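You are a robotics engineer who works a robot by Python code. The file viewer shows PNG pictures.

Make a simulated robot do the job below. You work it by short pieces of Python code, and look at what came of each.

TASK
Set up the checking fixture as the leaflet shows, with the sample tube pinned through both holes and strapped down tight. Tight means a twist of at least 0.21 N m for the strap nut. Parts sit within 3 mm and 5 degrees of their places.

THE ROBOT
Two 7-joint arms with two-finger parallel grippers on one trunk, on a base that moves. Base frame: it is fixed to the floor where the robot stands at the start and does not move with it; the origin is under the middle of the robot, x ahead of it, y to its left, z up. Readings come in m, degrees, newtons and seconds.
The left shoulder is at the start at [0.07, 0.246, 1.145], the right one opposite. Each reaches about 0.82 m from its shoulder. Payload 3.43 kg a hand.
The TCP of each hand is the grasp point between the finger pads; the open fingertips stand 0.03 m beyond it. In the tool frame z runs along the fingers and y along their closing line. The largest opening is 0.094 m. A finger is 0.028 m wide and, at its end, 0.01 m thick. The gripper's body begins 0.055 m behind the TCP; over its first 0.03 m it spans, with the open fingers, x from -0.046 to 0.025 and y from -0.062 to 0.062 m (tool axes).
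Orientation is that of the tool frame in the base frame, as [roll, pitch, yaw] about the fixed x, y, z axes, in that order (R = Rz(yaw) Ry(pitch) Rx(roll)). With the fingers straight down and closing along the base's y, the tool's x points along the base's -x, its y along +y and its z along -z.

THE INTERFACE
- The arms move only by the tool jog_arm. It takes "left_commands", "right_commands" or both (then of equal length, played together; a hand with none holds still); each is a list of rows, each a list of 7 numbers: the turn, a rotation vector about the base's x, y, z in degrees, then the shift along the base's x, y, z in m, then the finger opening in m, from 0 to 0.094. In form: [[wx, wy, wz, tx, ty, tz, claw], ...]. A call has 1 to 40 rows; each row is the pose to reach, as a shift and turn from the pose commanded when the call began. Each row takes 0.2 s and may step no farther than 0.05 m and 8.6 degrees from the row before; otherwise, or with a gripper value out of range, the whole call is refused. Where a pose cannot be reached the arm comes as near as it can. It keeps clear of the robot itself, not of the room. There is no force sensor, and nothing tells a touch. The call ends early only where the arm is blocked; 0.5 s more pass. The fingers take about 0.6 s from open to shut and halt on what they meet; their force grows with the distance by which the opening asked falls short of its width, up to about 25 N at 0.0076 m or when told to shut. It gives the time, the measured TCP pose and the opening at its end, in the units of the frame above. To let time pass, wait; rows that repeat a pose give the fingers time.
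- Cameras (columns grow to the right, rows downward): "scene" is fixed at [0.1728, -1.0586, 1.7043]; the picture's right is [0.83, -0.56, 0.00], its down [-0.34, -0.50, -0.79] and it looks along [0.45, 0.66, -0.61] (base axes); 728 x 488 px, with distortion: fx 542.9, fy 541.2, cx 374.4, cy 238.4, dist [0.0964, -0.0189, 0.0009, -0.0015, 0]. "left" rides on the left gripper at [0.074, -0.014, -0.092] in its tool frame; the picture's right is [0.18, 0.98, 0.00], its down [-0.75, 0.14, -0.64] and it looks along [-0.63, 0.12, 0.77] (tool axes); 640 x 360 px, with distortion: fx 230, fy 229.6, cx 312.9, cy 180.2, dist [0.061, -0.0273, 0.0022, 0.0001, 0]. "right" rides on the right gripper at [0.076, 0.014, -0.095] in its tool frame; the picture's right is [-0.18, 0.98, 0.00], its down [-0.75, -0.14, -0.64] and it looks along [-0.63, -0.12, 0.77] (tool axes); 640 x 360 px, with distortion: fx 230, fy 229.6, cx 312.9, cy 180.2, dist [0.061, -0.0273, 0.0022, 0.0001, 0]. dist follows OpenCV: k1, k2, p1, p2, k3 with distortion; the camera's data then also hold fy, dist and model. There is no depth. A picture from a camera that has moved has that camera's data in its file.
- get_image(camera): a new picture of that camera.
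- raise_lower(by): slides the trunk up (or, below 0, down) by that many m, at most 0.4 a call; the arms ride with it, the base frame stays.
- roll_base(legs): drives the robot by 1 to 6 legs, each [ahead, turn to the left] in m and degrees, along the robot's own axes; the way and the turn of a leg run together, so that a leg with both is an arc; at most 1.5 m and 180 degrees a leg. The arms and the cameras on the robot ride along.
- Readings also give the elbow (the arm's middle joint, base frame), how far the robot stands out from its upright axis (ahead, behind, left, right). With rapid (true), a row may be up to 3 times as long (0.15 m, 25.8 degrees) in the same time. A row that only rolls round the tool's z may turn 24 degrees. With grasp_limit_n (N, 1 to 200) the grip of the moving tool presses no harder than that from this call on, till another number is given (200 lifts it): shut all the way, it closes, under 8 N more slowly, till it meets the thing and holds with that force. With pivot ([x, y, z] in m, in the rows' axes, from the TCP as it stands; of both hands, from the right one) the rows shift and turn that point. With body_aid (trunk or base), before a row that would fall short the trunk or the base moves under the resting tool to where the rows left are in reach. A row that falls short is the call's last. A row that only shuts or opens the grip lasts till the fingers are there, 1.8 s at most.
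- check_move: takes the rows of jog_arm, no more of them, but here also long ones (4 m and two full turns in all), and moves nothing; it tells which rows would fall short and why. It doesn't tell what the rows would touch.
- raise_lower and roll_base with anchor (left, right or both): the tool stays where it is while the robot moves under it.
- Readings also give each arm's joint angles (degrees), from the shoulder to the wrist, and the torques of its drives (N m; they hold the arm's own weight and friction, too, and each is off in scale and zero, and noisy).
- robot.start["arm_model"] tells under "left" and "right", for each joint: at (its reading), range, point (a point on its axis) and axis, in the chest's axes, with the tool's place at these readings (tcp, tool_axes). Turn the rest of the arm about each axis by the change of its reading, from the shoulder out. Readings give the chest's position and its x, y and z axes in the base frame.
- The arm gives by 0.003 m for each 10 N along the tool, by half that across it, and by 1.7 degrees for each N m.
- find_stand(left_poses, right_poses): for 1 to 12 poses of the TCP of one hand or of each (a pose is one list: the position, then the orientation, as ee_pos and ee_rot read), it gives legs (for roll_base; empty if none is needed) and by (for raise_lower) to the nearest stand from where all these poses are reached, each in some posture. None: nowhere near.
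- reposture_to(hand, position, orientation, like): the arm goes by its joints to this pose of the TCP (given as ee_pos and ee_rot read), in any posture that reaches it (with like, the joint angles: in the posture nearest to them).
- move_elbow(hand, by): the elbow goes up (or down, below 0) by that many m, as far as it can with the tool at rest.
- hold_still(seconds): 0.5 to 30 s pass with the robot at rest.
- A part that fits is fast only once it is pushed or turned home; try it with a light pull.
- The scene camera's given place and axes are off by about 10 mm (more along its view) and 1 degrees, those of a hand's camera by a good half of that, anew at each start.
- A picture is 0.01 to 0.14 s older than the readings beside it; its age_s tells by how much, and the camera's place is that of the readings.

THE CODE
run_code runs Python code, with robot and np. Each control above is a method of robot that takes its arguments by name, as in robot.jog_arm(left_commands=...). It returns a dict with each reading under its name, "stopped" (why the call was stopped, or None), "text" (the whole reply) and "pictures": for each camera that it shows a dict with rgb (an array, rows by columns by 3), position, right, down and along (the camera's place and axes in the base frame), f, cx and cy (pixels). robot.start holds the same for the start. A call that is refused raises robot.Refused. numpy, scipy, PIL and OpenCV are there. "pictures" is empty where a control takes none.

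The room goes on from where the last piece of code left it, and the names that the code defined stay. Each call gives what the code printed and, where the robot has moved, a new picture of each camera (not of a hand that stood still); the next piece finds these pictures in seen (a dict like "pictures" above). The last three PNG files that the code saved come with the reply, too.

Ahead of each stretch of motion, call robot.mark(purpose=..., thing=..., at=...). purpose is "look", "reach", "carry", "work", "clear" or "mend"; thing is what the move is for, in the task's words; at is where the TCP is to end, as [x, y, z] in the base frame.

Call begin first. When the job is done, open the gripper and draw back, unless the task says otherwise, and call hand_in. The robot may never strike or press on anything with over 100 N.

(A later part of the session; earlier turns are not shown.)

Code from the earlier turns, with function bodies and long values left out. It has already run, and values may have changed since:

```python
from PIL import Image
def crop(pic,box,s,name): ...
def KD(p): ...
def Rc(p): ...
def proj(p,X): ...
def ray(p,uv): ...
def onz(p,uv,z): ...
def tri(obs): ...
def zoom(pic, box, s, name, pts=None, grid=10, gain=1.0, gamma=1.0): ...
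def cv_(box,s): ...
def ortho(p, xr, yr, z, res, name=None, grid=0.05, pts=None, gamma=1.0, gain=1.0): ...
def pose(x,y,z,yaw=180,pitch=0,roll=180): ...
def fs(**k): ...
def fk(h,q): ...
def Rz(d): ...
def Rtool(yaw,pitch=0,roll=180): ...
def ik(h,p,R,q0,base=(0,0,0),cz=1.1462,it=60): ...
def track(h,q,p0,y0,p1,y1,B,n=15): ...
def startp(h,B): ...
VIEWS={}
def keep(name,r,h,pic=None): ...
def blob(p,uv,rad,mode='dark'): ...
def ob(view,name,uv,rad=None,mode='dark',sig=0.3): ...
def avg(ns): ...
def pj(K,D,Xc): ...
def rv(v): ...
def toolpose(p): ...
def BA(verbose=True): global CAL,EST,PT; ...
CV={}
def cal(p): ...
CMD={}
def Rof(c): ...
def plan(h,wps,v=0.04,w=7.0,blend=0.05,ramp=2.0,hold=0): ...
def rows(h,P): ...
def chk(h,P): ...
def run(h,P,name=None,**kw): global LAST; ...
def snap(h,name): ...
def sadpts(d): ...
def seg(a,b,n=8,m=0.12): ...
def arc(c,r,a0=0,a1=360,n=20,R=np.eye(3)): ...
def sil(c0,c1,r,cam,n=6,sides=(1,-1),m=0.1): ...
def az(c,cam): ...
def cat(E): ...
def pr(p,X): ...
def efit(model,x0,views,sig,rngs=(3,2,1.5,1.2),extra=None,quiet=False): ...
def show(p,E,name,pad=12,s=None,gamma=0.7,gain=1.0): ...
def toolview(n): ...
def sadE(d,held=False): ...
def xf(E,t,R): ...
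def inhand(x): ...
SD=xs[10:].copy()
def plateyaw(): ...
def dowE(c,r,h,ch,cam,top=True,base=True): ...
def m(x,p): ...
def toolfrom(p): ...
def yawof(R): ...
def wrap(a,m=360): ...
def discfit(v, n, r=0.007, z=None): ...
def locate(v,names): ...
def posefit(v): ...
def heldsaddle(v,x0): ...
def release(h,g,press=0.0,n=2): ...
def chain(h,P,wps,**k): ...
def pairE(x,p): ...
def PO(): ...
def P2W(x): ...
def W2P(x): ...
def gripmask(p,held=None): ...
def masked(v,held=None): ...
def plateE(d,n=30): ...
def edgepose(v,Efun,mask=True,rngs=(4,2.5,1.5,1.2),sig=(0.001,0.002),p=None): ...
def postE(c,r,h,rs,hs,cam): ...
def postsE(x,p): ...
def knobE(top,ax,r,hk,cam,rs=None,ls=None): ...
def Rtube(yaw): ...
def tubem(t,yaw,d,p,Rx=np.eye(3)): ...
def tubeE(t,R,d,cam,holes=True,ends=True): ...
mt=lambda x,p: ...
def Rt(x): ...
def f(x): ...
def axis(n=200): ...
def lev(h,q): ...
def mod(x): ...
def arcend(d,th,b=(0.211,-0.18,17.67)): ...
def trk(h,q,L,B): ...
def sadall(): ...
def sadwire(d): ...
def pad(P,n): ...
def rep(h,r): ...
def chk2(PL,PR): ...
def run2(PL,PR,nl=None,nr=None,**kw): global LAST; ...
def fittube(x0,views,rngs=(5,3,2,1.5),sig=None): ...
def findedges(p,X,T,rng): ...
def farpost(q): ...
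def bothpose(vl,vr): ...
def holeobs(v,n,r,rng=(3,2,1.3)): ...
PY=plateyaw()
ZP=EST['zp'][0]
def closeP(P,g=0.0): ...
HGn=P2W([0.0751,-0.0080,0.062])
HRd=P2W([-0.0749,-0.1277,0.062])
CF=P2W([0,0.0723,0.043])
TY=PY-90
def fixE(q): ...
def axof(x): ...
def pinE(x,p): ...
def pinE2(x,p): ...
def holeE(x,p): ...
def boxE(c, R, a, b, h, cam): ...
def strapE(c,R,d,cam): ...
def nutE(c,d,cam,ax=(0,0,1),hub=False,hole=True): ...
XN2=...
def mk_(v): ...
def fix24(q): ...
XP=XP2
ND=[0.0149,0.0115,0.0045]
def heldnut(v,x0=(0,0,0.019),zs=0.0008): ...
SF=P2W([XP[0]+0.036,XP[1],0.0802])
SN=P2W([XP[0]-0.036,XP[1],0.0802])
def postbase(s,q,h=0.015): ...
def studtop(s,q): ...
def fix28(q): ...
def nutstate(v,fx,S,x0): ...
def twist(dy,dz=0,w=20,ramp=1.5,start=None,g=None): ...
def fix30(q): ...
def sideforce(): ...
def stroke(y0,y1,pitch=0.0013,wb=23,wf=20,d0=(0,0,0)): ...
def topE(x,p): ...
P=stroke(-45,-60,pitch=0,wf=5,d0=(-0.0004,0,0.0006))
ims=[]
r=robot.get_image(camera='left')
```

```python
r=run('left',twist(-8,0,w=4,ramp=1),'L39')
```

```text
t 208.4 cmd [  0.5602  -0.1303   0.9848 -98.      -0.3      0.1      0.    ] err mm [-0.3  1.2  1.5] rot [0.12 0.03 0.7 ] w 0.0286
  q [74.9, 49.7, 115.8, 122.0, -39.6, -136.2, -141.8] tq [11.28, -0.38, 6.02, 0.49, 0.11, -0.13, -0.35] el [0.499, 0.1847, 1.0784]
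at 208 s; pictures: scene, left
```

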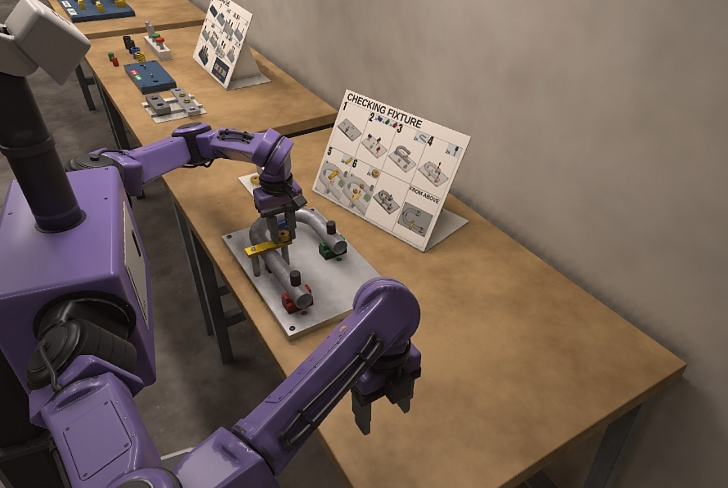

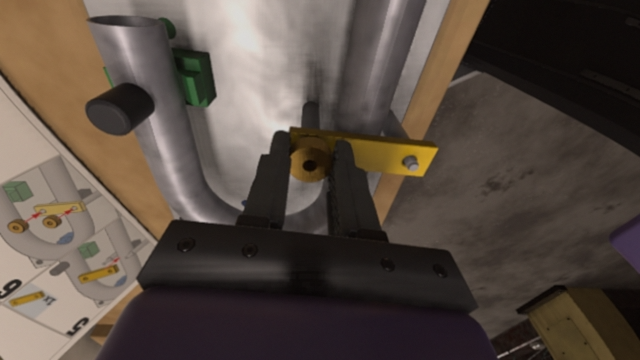

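```python
P=release('left',0.044,n=1)
tg=np.array([XN2[0],XN2[1],0.93])
P=chain('left',P,[dict(d=[0,0,0.045],b=0.02),dict(p=[tg[0],tg[1],1.01],yaw=-8,g=0.046,tilt=[0,0],b=0.035),dict(p=tg,yaw=-2.8)],v=0.038,w=8.2,ramp=2)
P2=chain('left',P,[dict(d=[0,0,-0.033])])
c=robot.check_move(left_commands=rows('left',P2))['text'];print(len(P),c)
if 'every row' in c:
    robot.mark(purpose='reach',thing='strap nut',at=[float(tg[0]),float(tg[1]),0.897])
    run('left',P,'L40');snap('scene','S21')
    xn=efit(lambda x,p:[arc(x[:3]-[0,0,0.0005],ND[0],90,270,20),arc(x[:3],ND[2],n=16)],XN2[:3],[CV['L40']],[0.002,0.002,0.0003]);print(CV['L40']['T'])
    show(CV['L40'],nutE(xn,ND,CV['L40']['position']),'a.png')
    zoom(VIEWS['S21'],(235,200,355,320),8,'b.png',gamma=0.8)
```

```text
17 every row is in reach
t 212.6 cmd [ 0.6693  0.2762  0.93   -2.8     0.      0.      0.046 ] err mm [0.4 2.9 1.4] rot [-0.29  0.21  0.1 ] w 0.0448
  q [78.1, 93.2, 101.2, 90.4, -54.2, -108.8, -136.1] tq [7.92, 2.33, 7.7, -0.14, -0.08, 0.09, -0.06] el [0.3354, 0.3181, 1.1258]
fit [0.6697 0.2767 0.8779] 
  sd [0.0002 0.0001 0.0003] rms px 0.37 used 33 / 36
[0.669  0.2781 0.9307]
at 213 s; pictures: scene, left, a.png, b.png
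```

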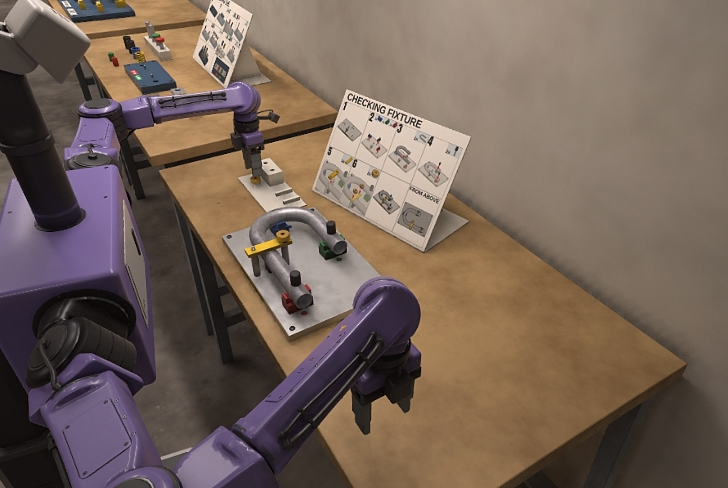

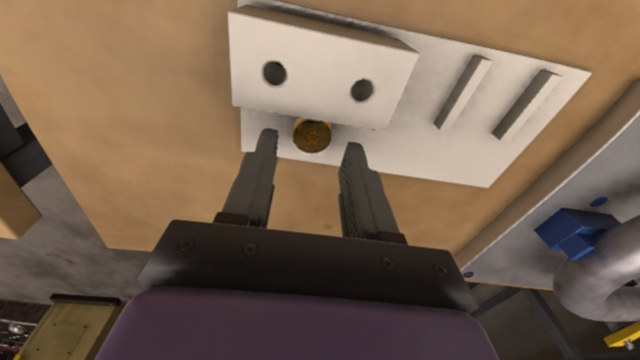

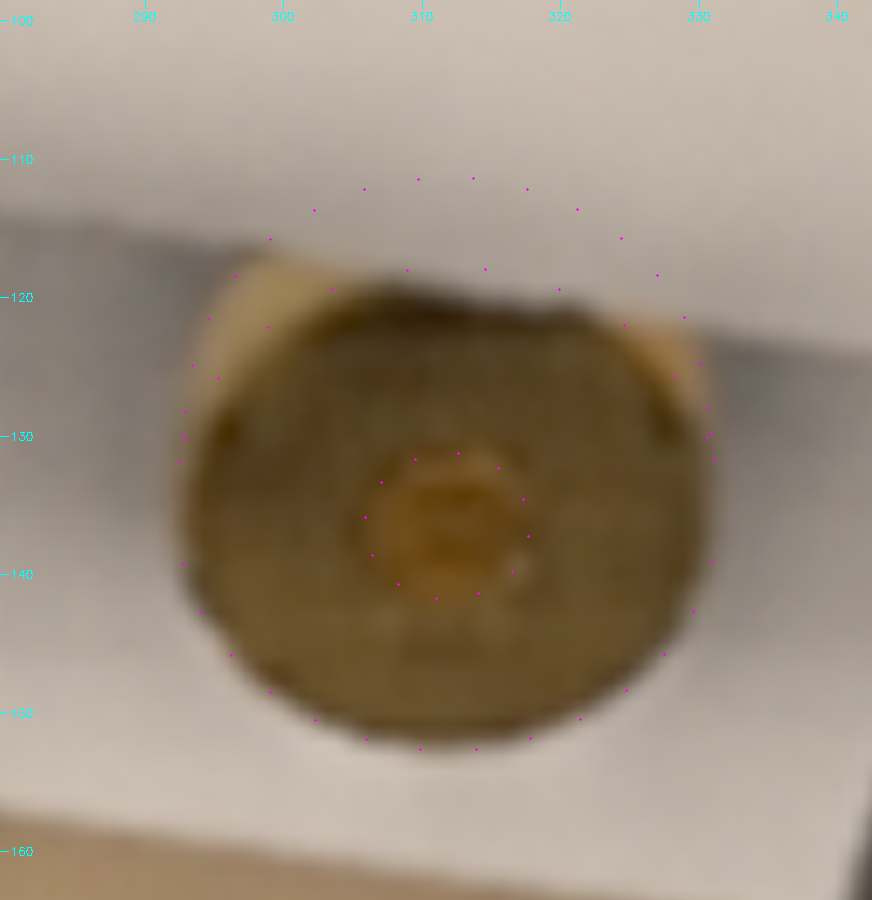

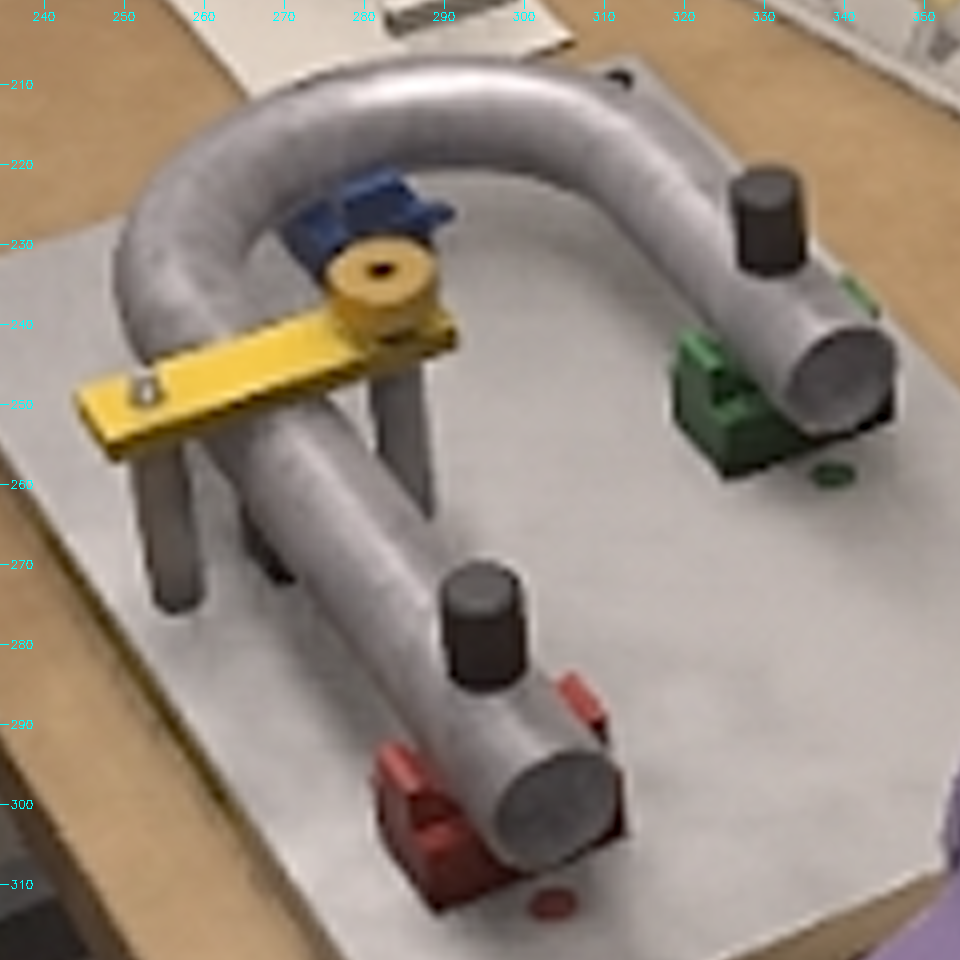

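```python
t=CV['L40']['T'];d=np.r_[xn[:2],0.897]-t
P=plan('left',[dict(d=[d[0],d[1],-0.010],b=0.005),dict(d=[0,0,d[2]+0.010])],v=0.015,ramp=1.5)
r=run('left',closeP(P),'L41')
HN2,p,E=heldnut('L41');show(p,E,'a.png',gamma=0.6)
if 0.027<r['left_grip_width']<0.032:
    tg=np.r_[SN[:2]+[0.0015,-0.0005],0.9990]
    P=plan('left',[dict(d=[0,0,0.12],dyaw=25,b=0.06),dict(p=[tg[0],tg[1],1.022],yaw=215,b=0.015),dict(p=tg,yaw=218,tilt=[-0.25,0.1])],v=0.035,w=8.3,ramp=2)
    c=robot.check_move(left_commands=rows('left',P))['text'];print(len(P),c)
    if 'every row' in c:
        robot.mark(purpose='carry',thing='strap nut',at=[float(SN[0]),float(SN[1]),0.992])
        run('left',P,'L42');snap('scene','S22');zoom(VIEWS['L42'],(240,60,380,200),7,'b.png',gamma=0.7);zoom(VIEWS['S22'],(220,200,300,280),11,'c.png',gamma=0.7)
```

```text
t 214.4 cmd [ 0.67    0.2748  0.8963 -2.8     0.      0.      0.    ] err mm [0.  2.3 1.1] rot [-0.09  0.2  -0.1 ] w 0.0289
  q [76.4, 92.5, 97.5, 90.1, -57.8, -101.2, -139.5] tq [8.36, 3.35, 7.66, -0.13, 0.05, 0.05, -0.02] el [0.3395, 0.3139, 1.1223]
fit [-0.0006  0.0002  0.0184] 
  sd [0.0005 0.0002 0.0007] rms px 0.43 used 38 / 50
29 every row is in reach
t 220.7 cmd [  0.4887  -0.1265   0.999  218.      -0.25     0.1      0.    ] err mm [0.5 1.2 0.1] rot [ 0.25 -0.1   0.2 ] w 0.0289
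  q [105.3, 55.6, 88.6, 134.9, -39.3, -112.1, 168.5] tq [11.38, -0.79, 6.01, -1.83, -0.03, 0.09, 0.02] el [0.4803, 0.211, 1.1713]
at 221 s; pictures: scene, left, a.png, b.png, c.png
```

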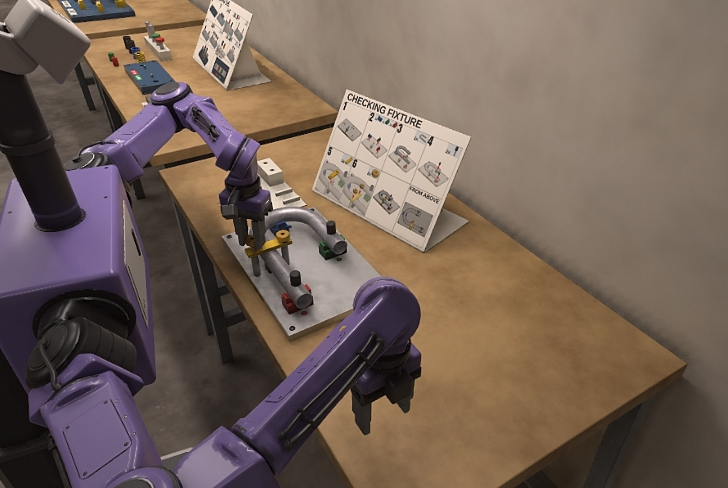

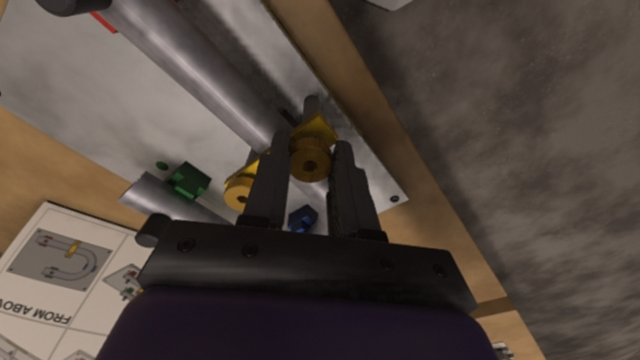

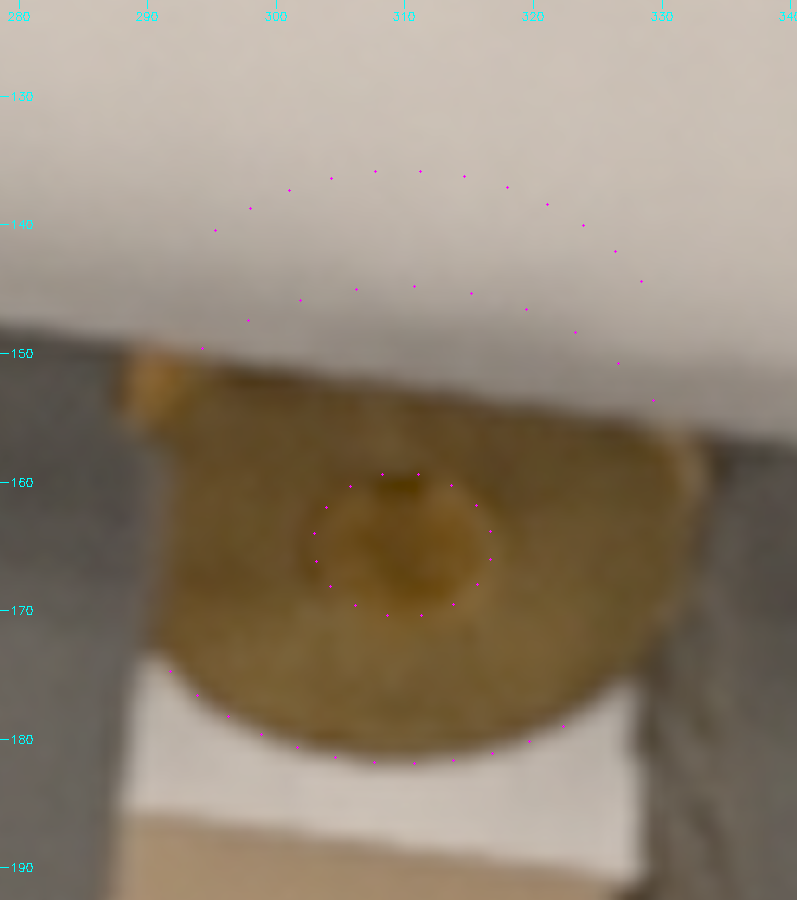

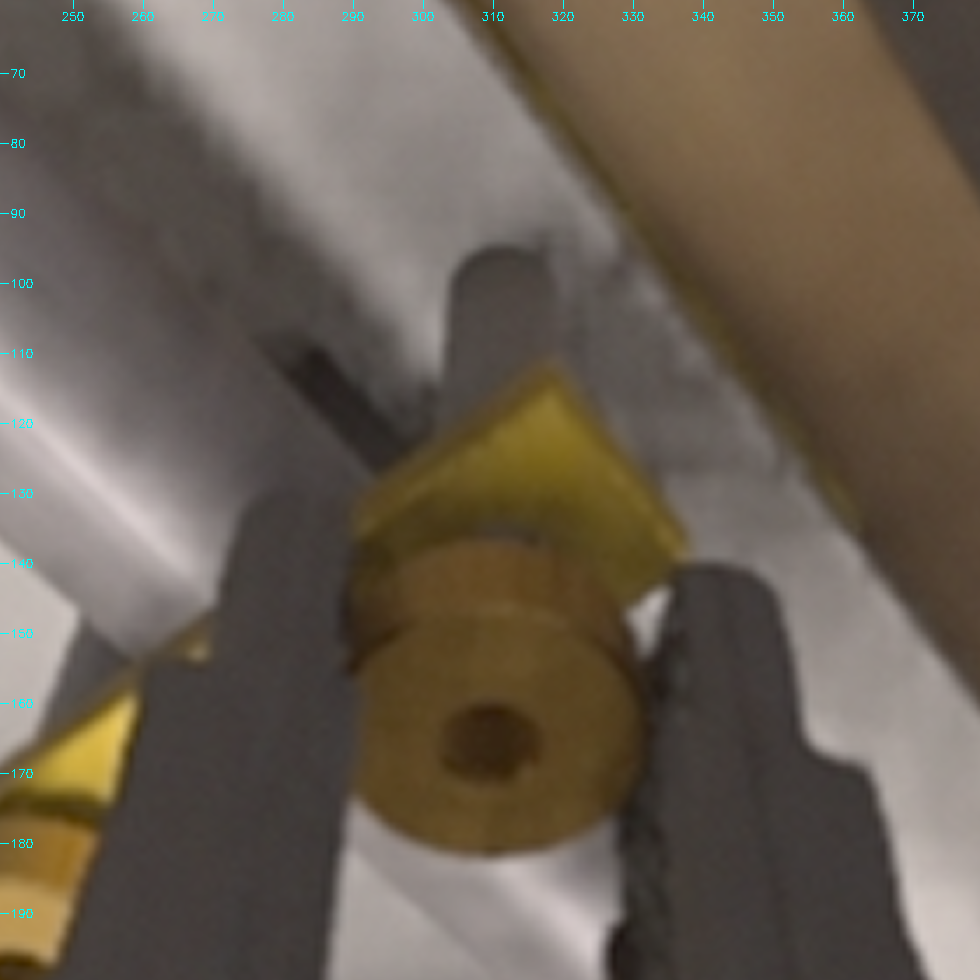

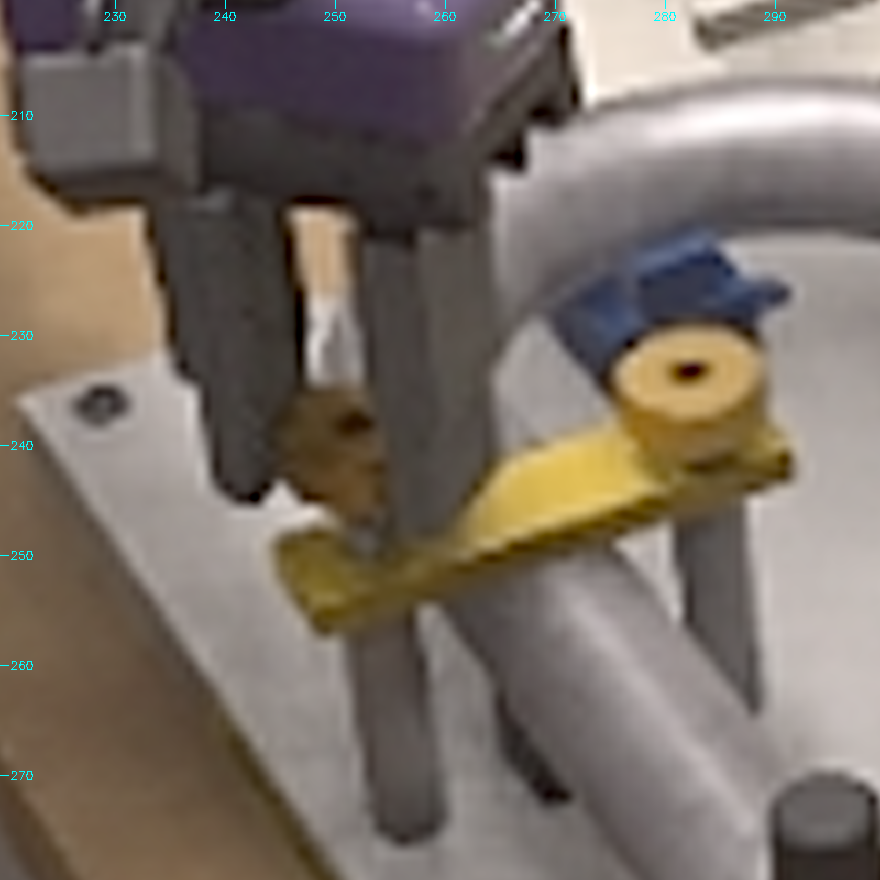

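```python
def fix42(q):
    gs=sadall()['green'];a,b,hb,c,ht=SD[:5]
    return postbase(-1,q,0.012)+[arc(PT['sNL'],0.0063),arc(PT['dG'],0.0068),seg(P2W([-0.1282,0.1984,0]),P2W([-0.1282,0.1,0]),10),seg(P2W([-0.1282,0.1984,0]),P2W([-0.09,0.1984,0]),6),seg(P2W([0.1282,-0.18,0]),P2W([0.1282,-0.03,0]),14)]
t,R=edgepose('L42',fix42)
HN2,p,E=heldnut('L42',[0,0,0.019]);nt=t+R@HN2;print('tool',t,R[:,2],'nut top',nt,'stud',SN,nt-SN)
show(CV['L42'],fix42(CV['L42']),'a.png',s=3)
show(CV['S22'],nutE(nt,ND,CV['S22']['position'])+postsE(XP,CV['S22']),'b.png')
```

```text
fit [-0.0011 -0.0011 -0.0003  0.0017  0.     -0.0028] 
  sd [0.0002 0.0003 0.0003 0.0014 0.0017 0.0011] rms px 0.36 used 79 / 90
fit [-0.0019  0.0001  0.0194] 
  sd [0.0003 0.0001 0.0005] rms px 0.28 used 43 / 50
tool [ 0.4881 -0.1263  0.998 ] [ 0.0004  0.0018 -1.    ] nut top [ 0.4895 -0.125   0.9785] stud [ 0.4872 -0.126   0.9575] [0.0023 0.001  0.021 ]
at 221 s; pictures: a.png, b.png
```

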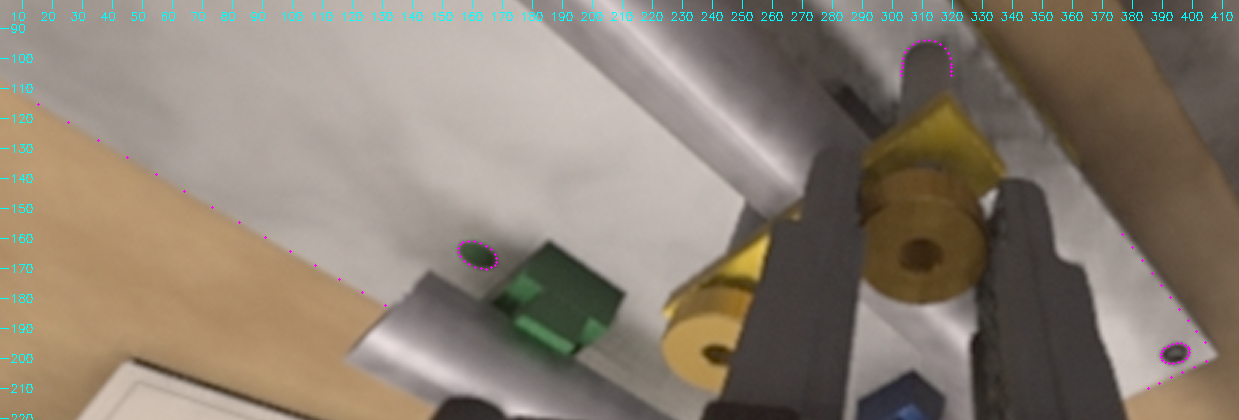

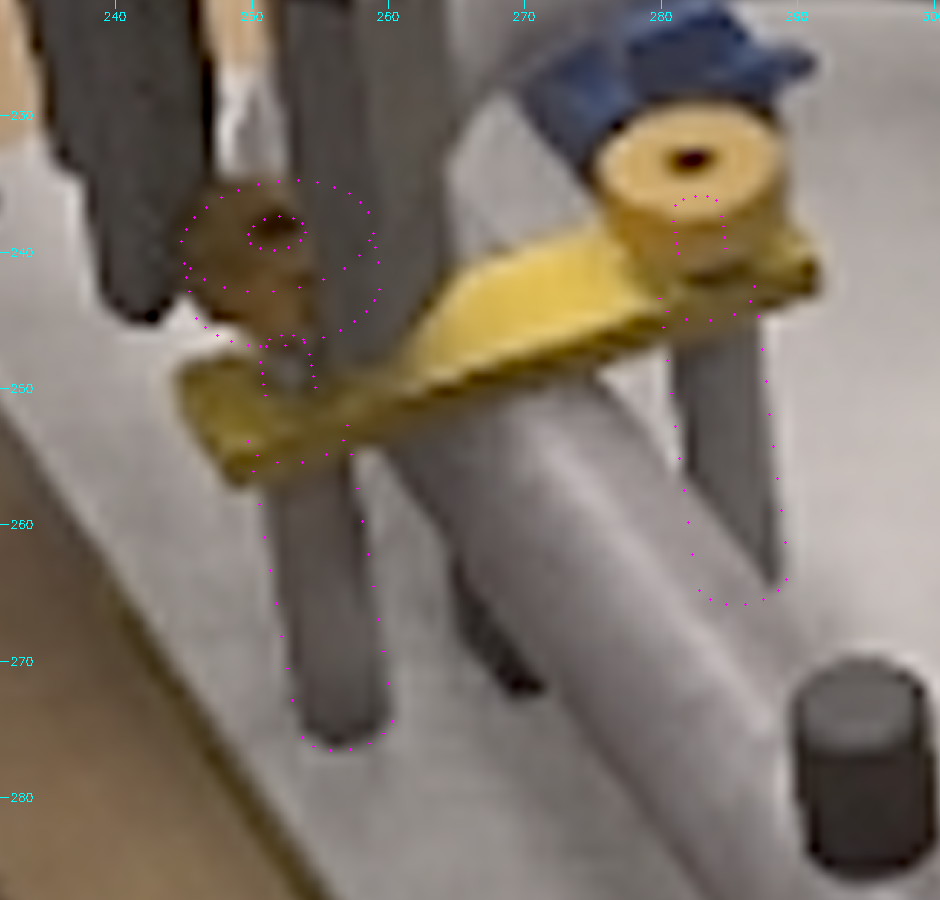

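```python
P=plan('left',[dict(d=[-0.002,-0.0006,-0.002],b=0.001),dict(d=[0,0,-0.0063])],v=0.003,ramp=1)
run('left',P,'L43')
h=nutstate('L43',fix42,SN,HN2);print(sideforce())
zoom(VIEWS['L43'],(240,60,380,200),7,'b.png',gamma=0.7)
```

```text
t 221.9 cmd [  0.4867  -0.1271   0.9907 218.      -0.25     0.1      0.    ] err mm [-0.   1.5  0.6] rot [ 0.25 -0.1   0.2 ] w 0.0289
  q [111.5, 55.1, 81.5, 135.5, -41.1, -106.6, 165.5] tq [11.45, -1.93, 6.39, -1.99, 0.06, 0.24, 0.03] el [0.4751, 0.2091, 1.1879]
fit [-0.0008 -0.0002 -0.0001  0.0017 -0.001  -0.0002] 
  sd [0.0002 0.0002 0.0003 0.0014 0.0018 0.0009] rms px 0.37 used 75 / 90
fit [-0.002   0.0003  0.0193] 
  sd [0.0003 0.0001 0.0005] rms px 0.22 used 44 / 50
tool [ 0.4864 -0.1265  0.991 ] [ 0.0015  0.0016 -1.    ] nut top - stud top mm [ 0.6  0.9 14.2] above strap 21.4
[0.4761 0.9205]
at 222 s; pictures: scene, left, b.png
```

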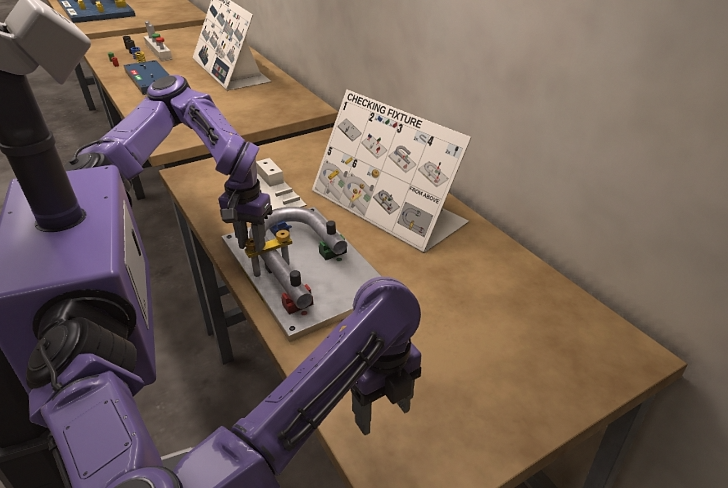

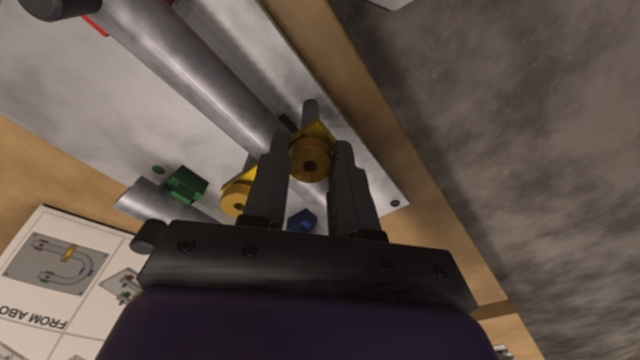

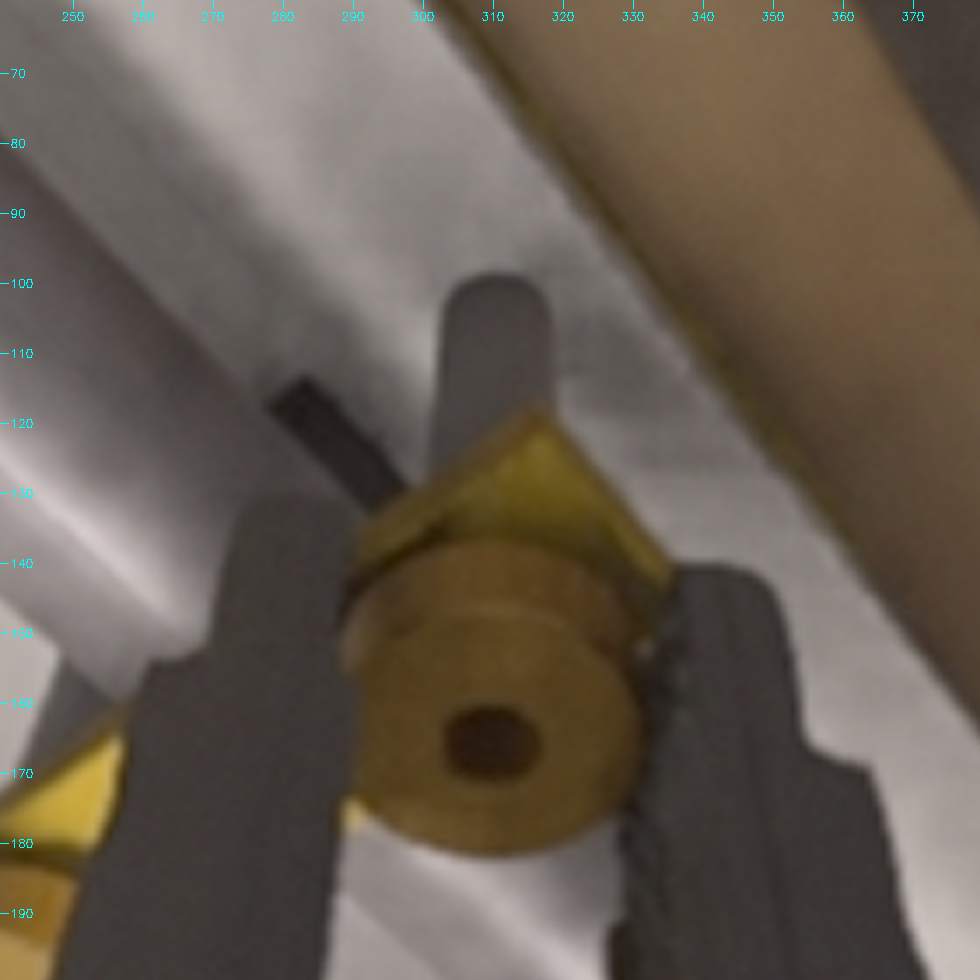

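```python
P=twist(-330,-0.0012,w=16)
P[:,2]-=np.minimum(1,np.arange(1,len(P)+1)/3)*0.0012
e=np.array([-0.001,0,0]);c0=CMD['left'][:3]+Rtool(CMD['left'][3])@e
for q in P:q[:2]=(c0-Rtool(q[3])@e)[:2]
c=robot.check_move(left_commands=rows('left',P))['text'];print(len(P),c)
if 'every row' in c:
    robot.mark(purpose='work',thing='strap nut',at=[0.4872,-0.126,0.988])
    try: run('left',P,'L44');print(sideforce(),c0)
    except robot.Refused as ex: print('refused',ex)
```

```text
23 every row is in reach
t 227.0 cmd [   0.4871   -0.1274    0.9883 -112.       -0.25      0.1       0.    ] err mm [ 1.5 -0.2  1.7] rot [ 0.05  0.2  -0.1 ] w 0.0289
  q [70.6, 50.4, 120.3, 135.3, -33.7, -140.2, -141.6] tq [9.9, 0.24, 5.3, 0.36, 0.11, 0.45, -0.06] el [0.4914, 0.1919, 1.0693]
[0.985  2.6205] [ 0.4875 -0.1265  0.9907]
at 227 s; pictures: scene, left
```

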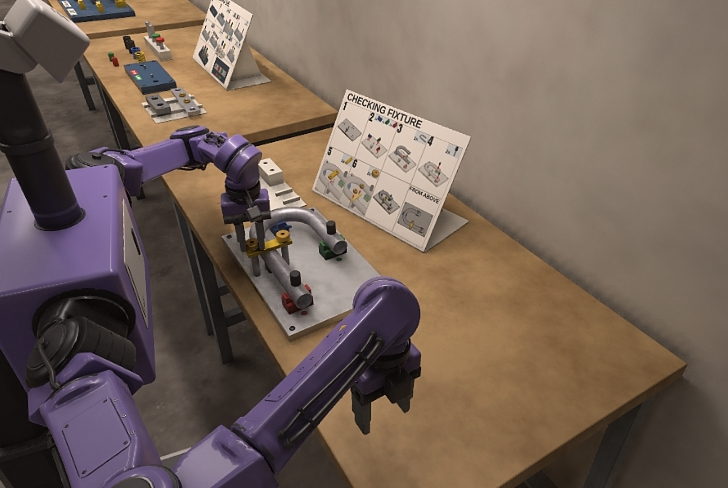

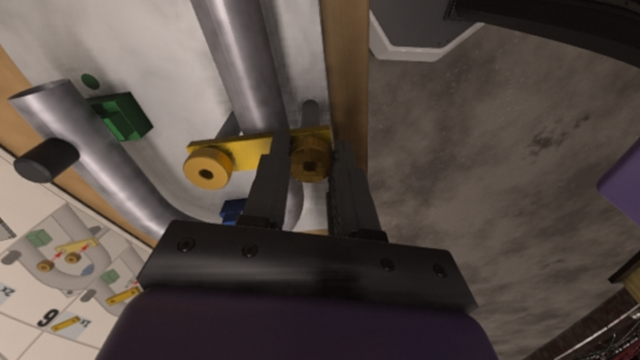

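```python
def fix44(q):
    gs=sadall()['green'];a,b,hb,c,ht=SD[:5]
    return postbase(-1,q,0.012)+[arc(PT['dG'],0.0068),seg(P2W([-0.1282,-0.11,0]),P2W([-0.1282,-0.06,0]),8),seg(P2W([-0.1282,0.1984,0]),P2W([-0.1,0.1984,0]),5)]+xf([seg([-a,-b,0],[-a,b,0],8),seg([-a,-b,0],[-0.0,-b,0],6)],gs[0],Rz(gs[1]))
h=nutstate('L44',fix44,SN,HN2)
if (toolfrom(CV['L44'])[0][2]-h[2]-SN[2])<0.0138:
    r=run('left',stroke(218,-112,d0=(0.0005,0.001,0.0006)),'L45',grasp_limit_n=10);print(sideforce())
    h=nutstate('L45',fix44,SN,[0,0,0.019])
    if not r['stopped'] and r['left_joint torques'][6]>-0.12:
        r=run('left',stroke(218,-112,d0=np.r_[np.clip(sideforce()/9000,-0.0005,0.0005),0]),'L46');print(sideforce())
        h=nutstate('L46',fix44,SN,[0,0,0.019])
```

```text
fit [-0.0004 -0.0001  0.0005 -0.0003 -0.0012  0.0075] 
  sd [0.0003 0.0003 0.0004 0.0019 0.0022 0.0012] rms px 0.13 used 54 / 67
fit [-0.002   0.0001  0.0192] 
  sd [0.0004 0.0001 0.0005] rms px 0.33 used 45 / 50
tool [ 0.4869 -0.1268  0.9899] [-0.0034 -0.0026 -1.    ] nut top - stud top mm [ 0.3  1.  13.1] above strap 20.3
t 236.2 cmd [   0.4876   -0.1264    0.9877 -112.       -0.25      0.1       0.    ] err mm [0.4 1.5 0.6] rot [-0.01  0.33 -0.1 ] w 0.0293
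  q [71.7, 51.3, 119.0, 135.4, -34.9, -138.0, -143.5] tq [11.42, 0.44, 5.54, -0.08, 0.0, -0.04, 0.03] el [0.4906, 0.1954, 1.07]
[ 0.043 -0.995]
fit [-0.0004 -0.0008 -0.0001 -0.0005 -0.0009  0.0019] 
  sd [0.0002 0.0003 0.0004 0.002  0.002  0.0011] rms px 0.12 used 54 / 67
fit [-0.0009  0.0002  0.0182] 
  sd [0.0004 0.0001 0.0006] rms px 0.34 used 41 / 50
tool [ 0.487  -0.1263  0.9882] [-0.0061 -0.0049 -1.    ] nut top - stud top mm [-0.1  0.5 12.5] above strap 19.7
t 245.4 cmd [   0.4876   -0.1265    0.9865 -112.       -0.25      0.1       0.    ] err mm [-0.2  1.   0.5] rot [ 0.23  0.12 -0.1 ] w 0.029
  q [71.7, 51.1, 118.5, 135.5, -35.3, -138.0, -143.4] tq [10.46, -0.74, 5.98, -0.1, 0.3, 0.31, -0.08] el [0.4897, 0.1933, 1.0756]
[1.624  0.0166]
fit [-0.0008 -0.001  -0.0006 -0.0006 -0.0006  0.0074] 
  sd [0.0002 0.0003 0.0004 0.002  0.002  0.0012] rms px 0.13 used 54 / 67
fit [-0.0009 -0.      0.0186] 
  sd [0.0004 0.0001 0.0006] rms px 0.30 used 41 / 50
tool [ 0.4871 -0.126   0.9871] [-0.0033 -0.0008 -1.    ] nut top - stud top mm [ 0.2  0.8 11. ] above strap 18.2
at 245 s; pictures: scene
```

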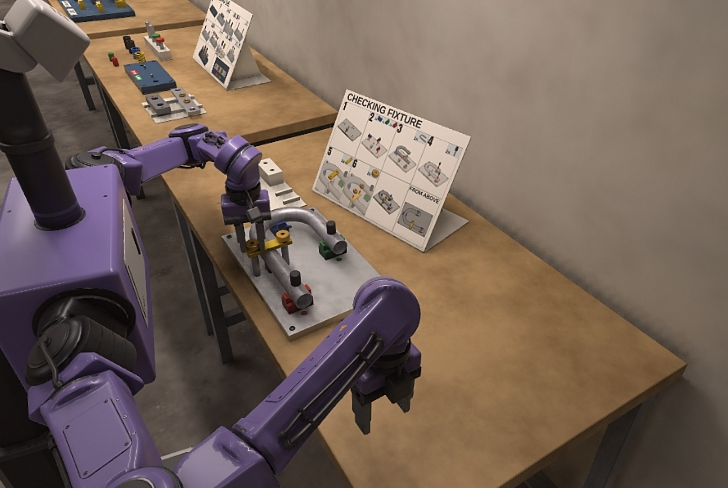

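```python
for nm in ('L47','L48'):
    r=run('left',stroke(218,-112,pitch=0.00125),nm);print(sideforce())
    h=nutstate(nm,fix44,SN,[0,0,0.019])
    if r['stopped'] or r['left_joint torques'][6]<-0.12:break
```

```text
t 254.5 cmd [   0.4876   -0.1265    0.9854 -112.       -0.25      0.1       0.    ] err mm [-0.1  0.7  1.1] rot [ 0.06 -0.03 -0.1 ] w 0.029
  q [72.3, 51.4, 118.5, 135.6, -35.1, -137.7, -143.6] tq [9.65, -0.62, 5.2, 0.76, 0.45, 0.36, -0.08] el [0.4912, 0.1987, 1.0762]
[ 2.2965 -0.5584]
fit [-0.0002  0.0001 -0.0005 -0.0001 -0.0005  0.0072] 
  sd [0.0002 0.0003 0.0004 0.0019 0.0019 0.0012] rms px 0.19 used 53 / 67
fit [-0.0016 -0.0001  0.0198] 
  sd [0.0004 0.0001 0.0006] rms px 0.43 used 44 / 50
tool [ 0.4869 -0.1258  0.9863] [-0.0003 -0.0034 -1.    ] nut top - stud top mm [0.4 1.6 8.9] above strap 16.1
t 263.6 cmd [   0.4876   -0.1265    0.9842 -112.       -0.25      0.1       0.    ] err mm [0.5 1.3 1.5] rot [ 0.19  0.03 -0.3 ] w 0.0295
  q [71.9, 51.4, 118.2, 135.5, -35.9, -137.4, -144.2] tq [10.05, 0.14, 5.13, -0.36, 0.09, -0.09, -0.08] el [0.4912, 0.1987, 1.0762]
[ 0.3769 -2.0243]
fit [-0.0004 -0.001  -0.0006 -0.0005 -0.0006  0.008 ] 
  sd [0.0002 0.0003 0.0004 0.002  0.002  0.0012] rms px 0.14 used 53 / 67
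fit [-0.0013  0.      0.0189] 
  sd [0.0005 0.0001 0.0007] rms px 0.29 used 38 / 50
tool [ 0.4871 -0.1261  0.9849] [-0.0017 -0.0015 -1.    ] nut top - stud top mm [0.3 1.  8.5] above strap 15.7
at 264 s; pictures: scene
```

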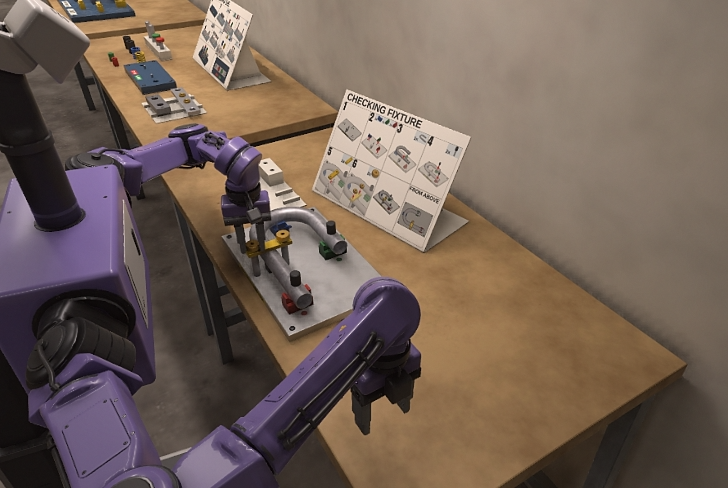

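```python
r=run('left',stroke(218,128,wf=15,d0=(0,0,0.0004)),'L49',grasp_limit_n=200)
hits=0
while not r['stopped'] and CMD['left'][3]>-95:
    tq=r['left_joint torques'][6]
    if tq<-0.31: hits+=1
    if hits>=2: break
    r=run('left',twist(-14,0,w=5,ramp=1) if tq<-0.13 or hits else twist(-60,-0.0002,w=13),'L49')
```

```text
t 270.3 cmd [  0.4876  -0.1265   0.9843 128.      -0.25     0.1      0.    ] err mm [-0.1  2.5  0.4] rot [ 0.11 -0.08 -0.1 ] w 0.0288
  q [115.6, 54.8, 75.7, 135.8, -43.3, -101.9, 72.2] tq [10.48, -1.78, 6.95, -2.45, -0.41, 0.45, -0.07] el [0.4731, 0.2096, 1.2004]
t 272.1 cmd [ 0.4876 -0.1265  0.9841 68.     -0.25    0.1     0.    ] err mm [-0.4  2.3 -0.5] rot [0.19 0.03 0.5 ] w 0.0288
  q [105.4, 55.9, 86.0, 135.7, -42.6, -109.3, 17.4] tq [10.13, -1.89, 6.68, -0.86, 0.07, 0.69, -0.11] el [0.4793, 0.2134, 1.1699]
t 274.0 cmd [ 0.4876 -0.1265  0.9839  8.     -0.25    0.1     0.    ] err mm [-0.4  2.1  0.4] rot [ 0.14 -0.01  0.9 ] w 0.0289
  q [95.1, 55.8, 95.7, 135.8, -42.1, -116.2, -37.6] tq [10.85, -1.1, 6.43, -0.61, 0.0, 0.28, -0.39] el [0.4875, 0.207, 1.1429]
t 275.2 cmd [ 0.4876 -0.1265  0.9839 -6.     -0.25    0.1     0.    ] err mm [-0.4  2.2  0.4] rot [0.16 0.01 0.5 ] w 0.029
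  q [93.4, 55.7, 97.3, 135.6, -41.7, -117.5, -51.2] tq [10.56, -0.79, 6.45, -1.42, -0.15, 0.09, -0.24] el [0.4844, 0.2088, 1.1382]
t 276.5 cmd [  0.4876  -0.1265   0.9839 -20.      -0.25     0.1      0.    ] err mm [-0.2  2.2  0.3] rot [-0.1  -0.19  0.8 ] w 0.0287
  q [91.7, 55.7, 99.0, 135.9, -41.8, -118.6, -64.2] tq [10.21, -1.06, 6.38, -0.38, 0.11, 0.31, -0.36] el [0.4877, 0.207, 1.1307]
at 276 s; pictures: scene, left
```

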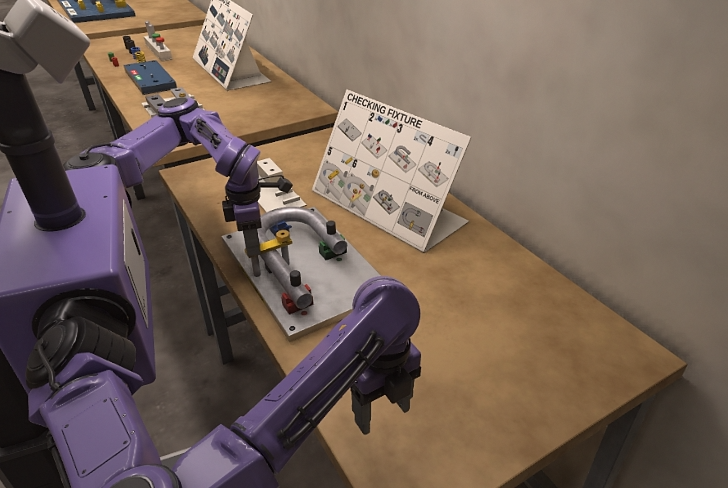

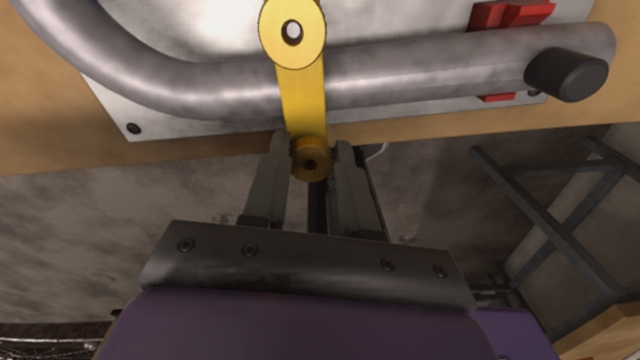

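```python
P=release('left',0.046,n=2)
P=chain('left',P,[dict(d=[0,0,0.06],b=0.03),dict(p=[0.60,0.10,1.14],g=0.08)],v=0.035,ramp=2)
c=robot.check_move(left_commands=rows('left',P))['text'];print(len(P),c)
if 'every row' in c:
    robot.mark(purpose='clear',thing='strap nut',at=[0.60,0.10,1.14])
    run('left',P,'L50');snap('scene','S23');p=CV['S23']
    zoom(p,(215,190,400,340),6.5,'a.png',gamma=0.85)
    Xf=fittube([*CF,TY,0,0],[p],rngs=(2,1.5,1.2),sig=[0.002]*3+[1]*3);print('nominal',CF,TY)
    for nm,S_ in (('far',SF),('near',SN)):
        x=efit(lambda x,p:nutE([S_[0],S_[1],x[0]],ND,p['position'],hole=False)[:1],[0.966],[p],[0.003],rngs=(1.5,1.2),quiet=True);print(nm,'nut top above plate',x[0]-ZP)
    for nm,H in (('green',HGn),('red',HRd)):
        x=efit(lambda x,p:knobE([H[0],H[1],x[0]],[0,0,1],0.0105,0.028,p['position'])[2:],[0.967],[p],[0.003],rngs=(1.5,1.2),quiet=True);print(nm,'knob bottom above plate',x[0]-0.028-ZP)
    d=np.abs(p['rgb'].astype(int)-VIEWS['S0']['rgb']).max(2);Image.fromarray(np.clip(d*4,0,255).astype(np.uint8)).resize((1456,976)).save('b.png')
    zoom(VIEWS['L50'],(340,0,640,260),4,'c.png',gamma=0.8)
```

```text
14 every row is in reach
t 280.0 cmd [  0.6    0.1    1.14 -20.    -0.25   0.1    0.08] err mm [-1.6 -0.3  0.6] rot [-0.22  0.07  0.  ] w 0.0793
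  q [120.5, 81.0, 92.3, 109.6, 2.4, -164.8, -77.4] tq [8.64, -4.88, 6.64, -1.96, -0.06, 0.07, -0.05] el [0.3807, 0.2973, 1.1619]
fit [  0.6018  -0.0705   0.9194 -93.0769  -0.3789   0.1061] 
  sd [0.0007 0.0014 0.0011 0.1107 0.2305 0.1332] rms px 0.32 used 92 / 118
nominal [ 0.6013 -0.071   0.9203] -92.91511047378442
far nut top above plate 0.08954069510908336
near nut top above plate 0.08946692492339958
green knob bottom above plate 0.061820123192339205
red knob bottom above plate 0.06166501955397874
at 280 s; pictures: scene, left, a.png, b.png, c.png
```

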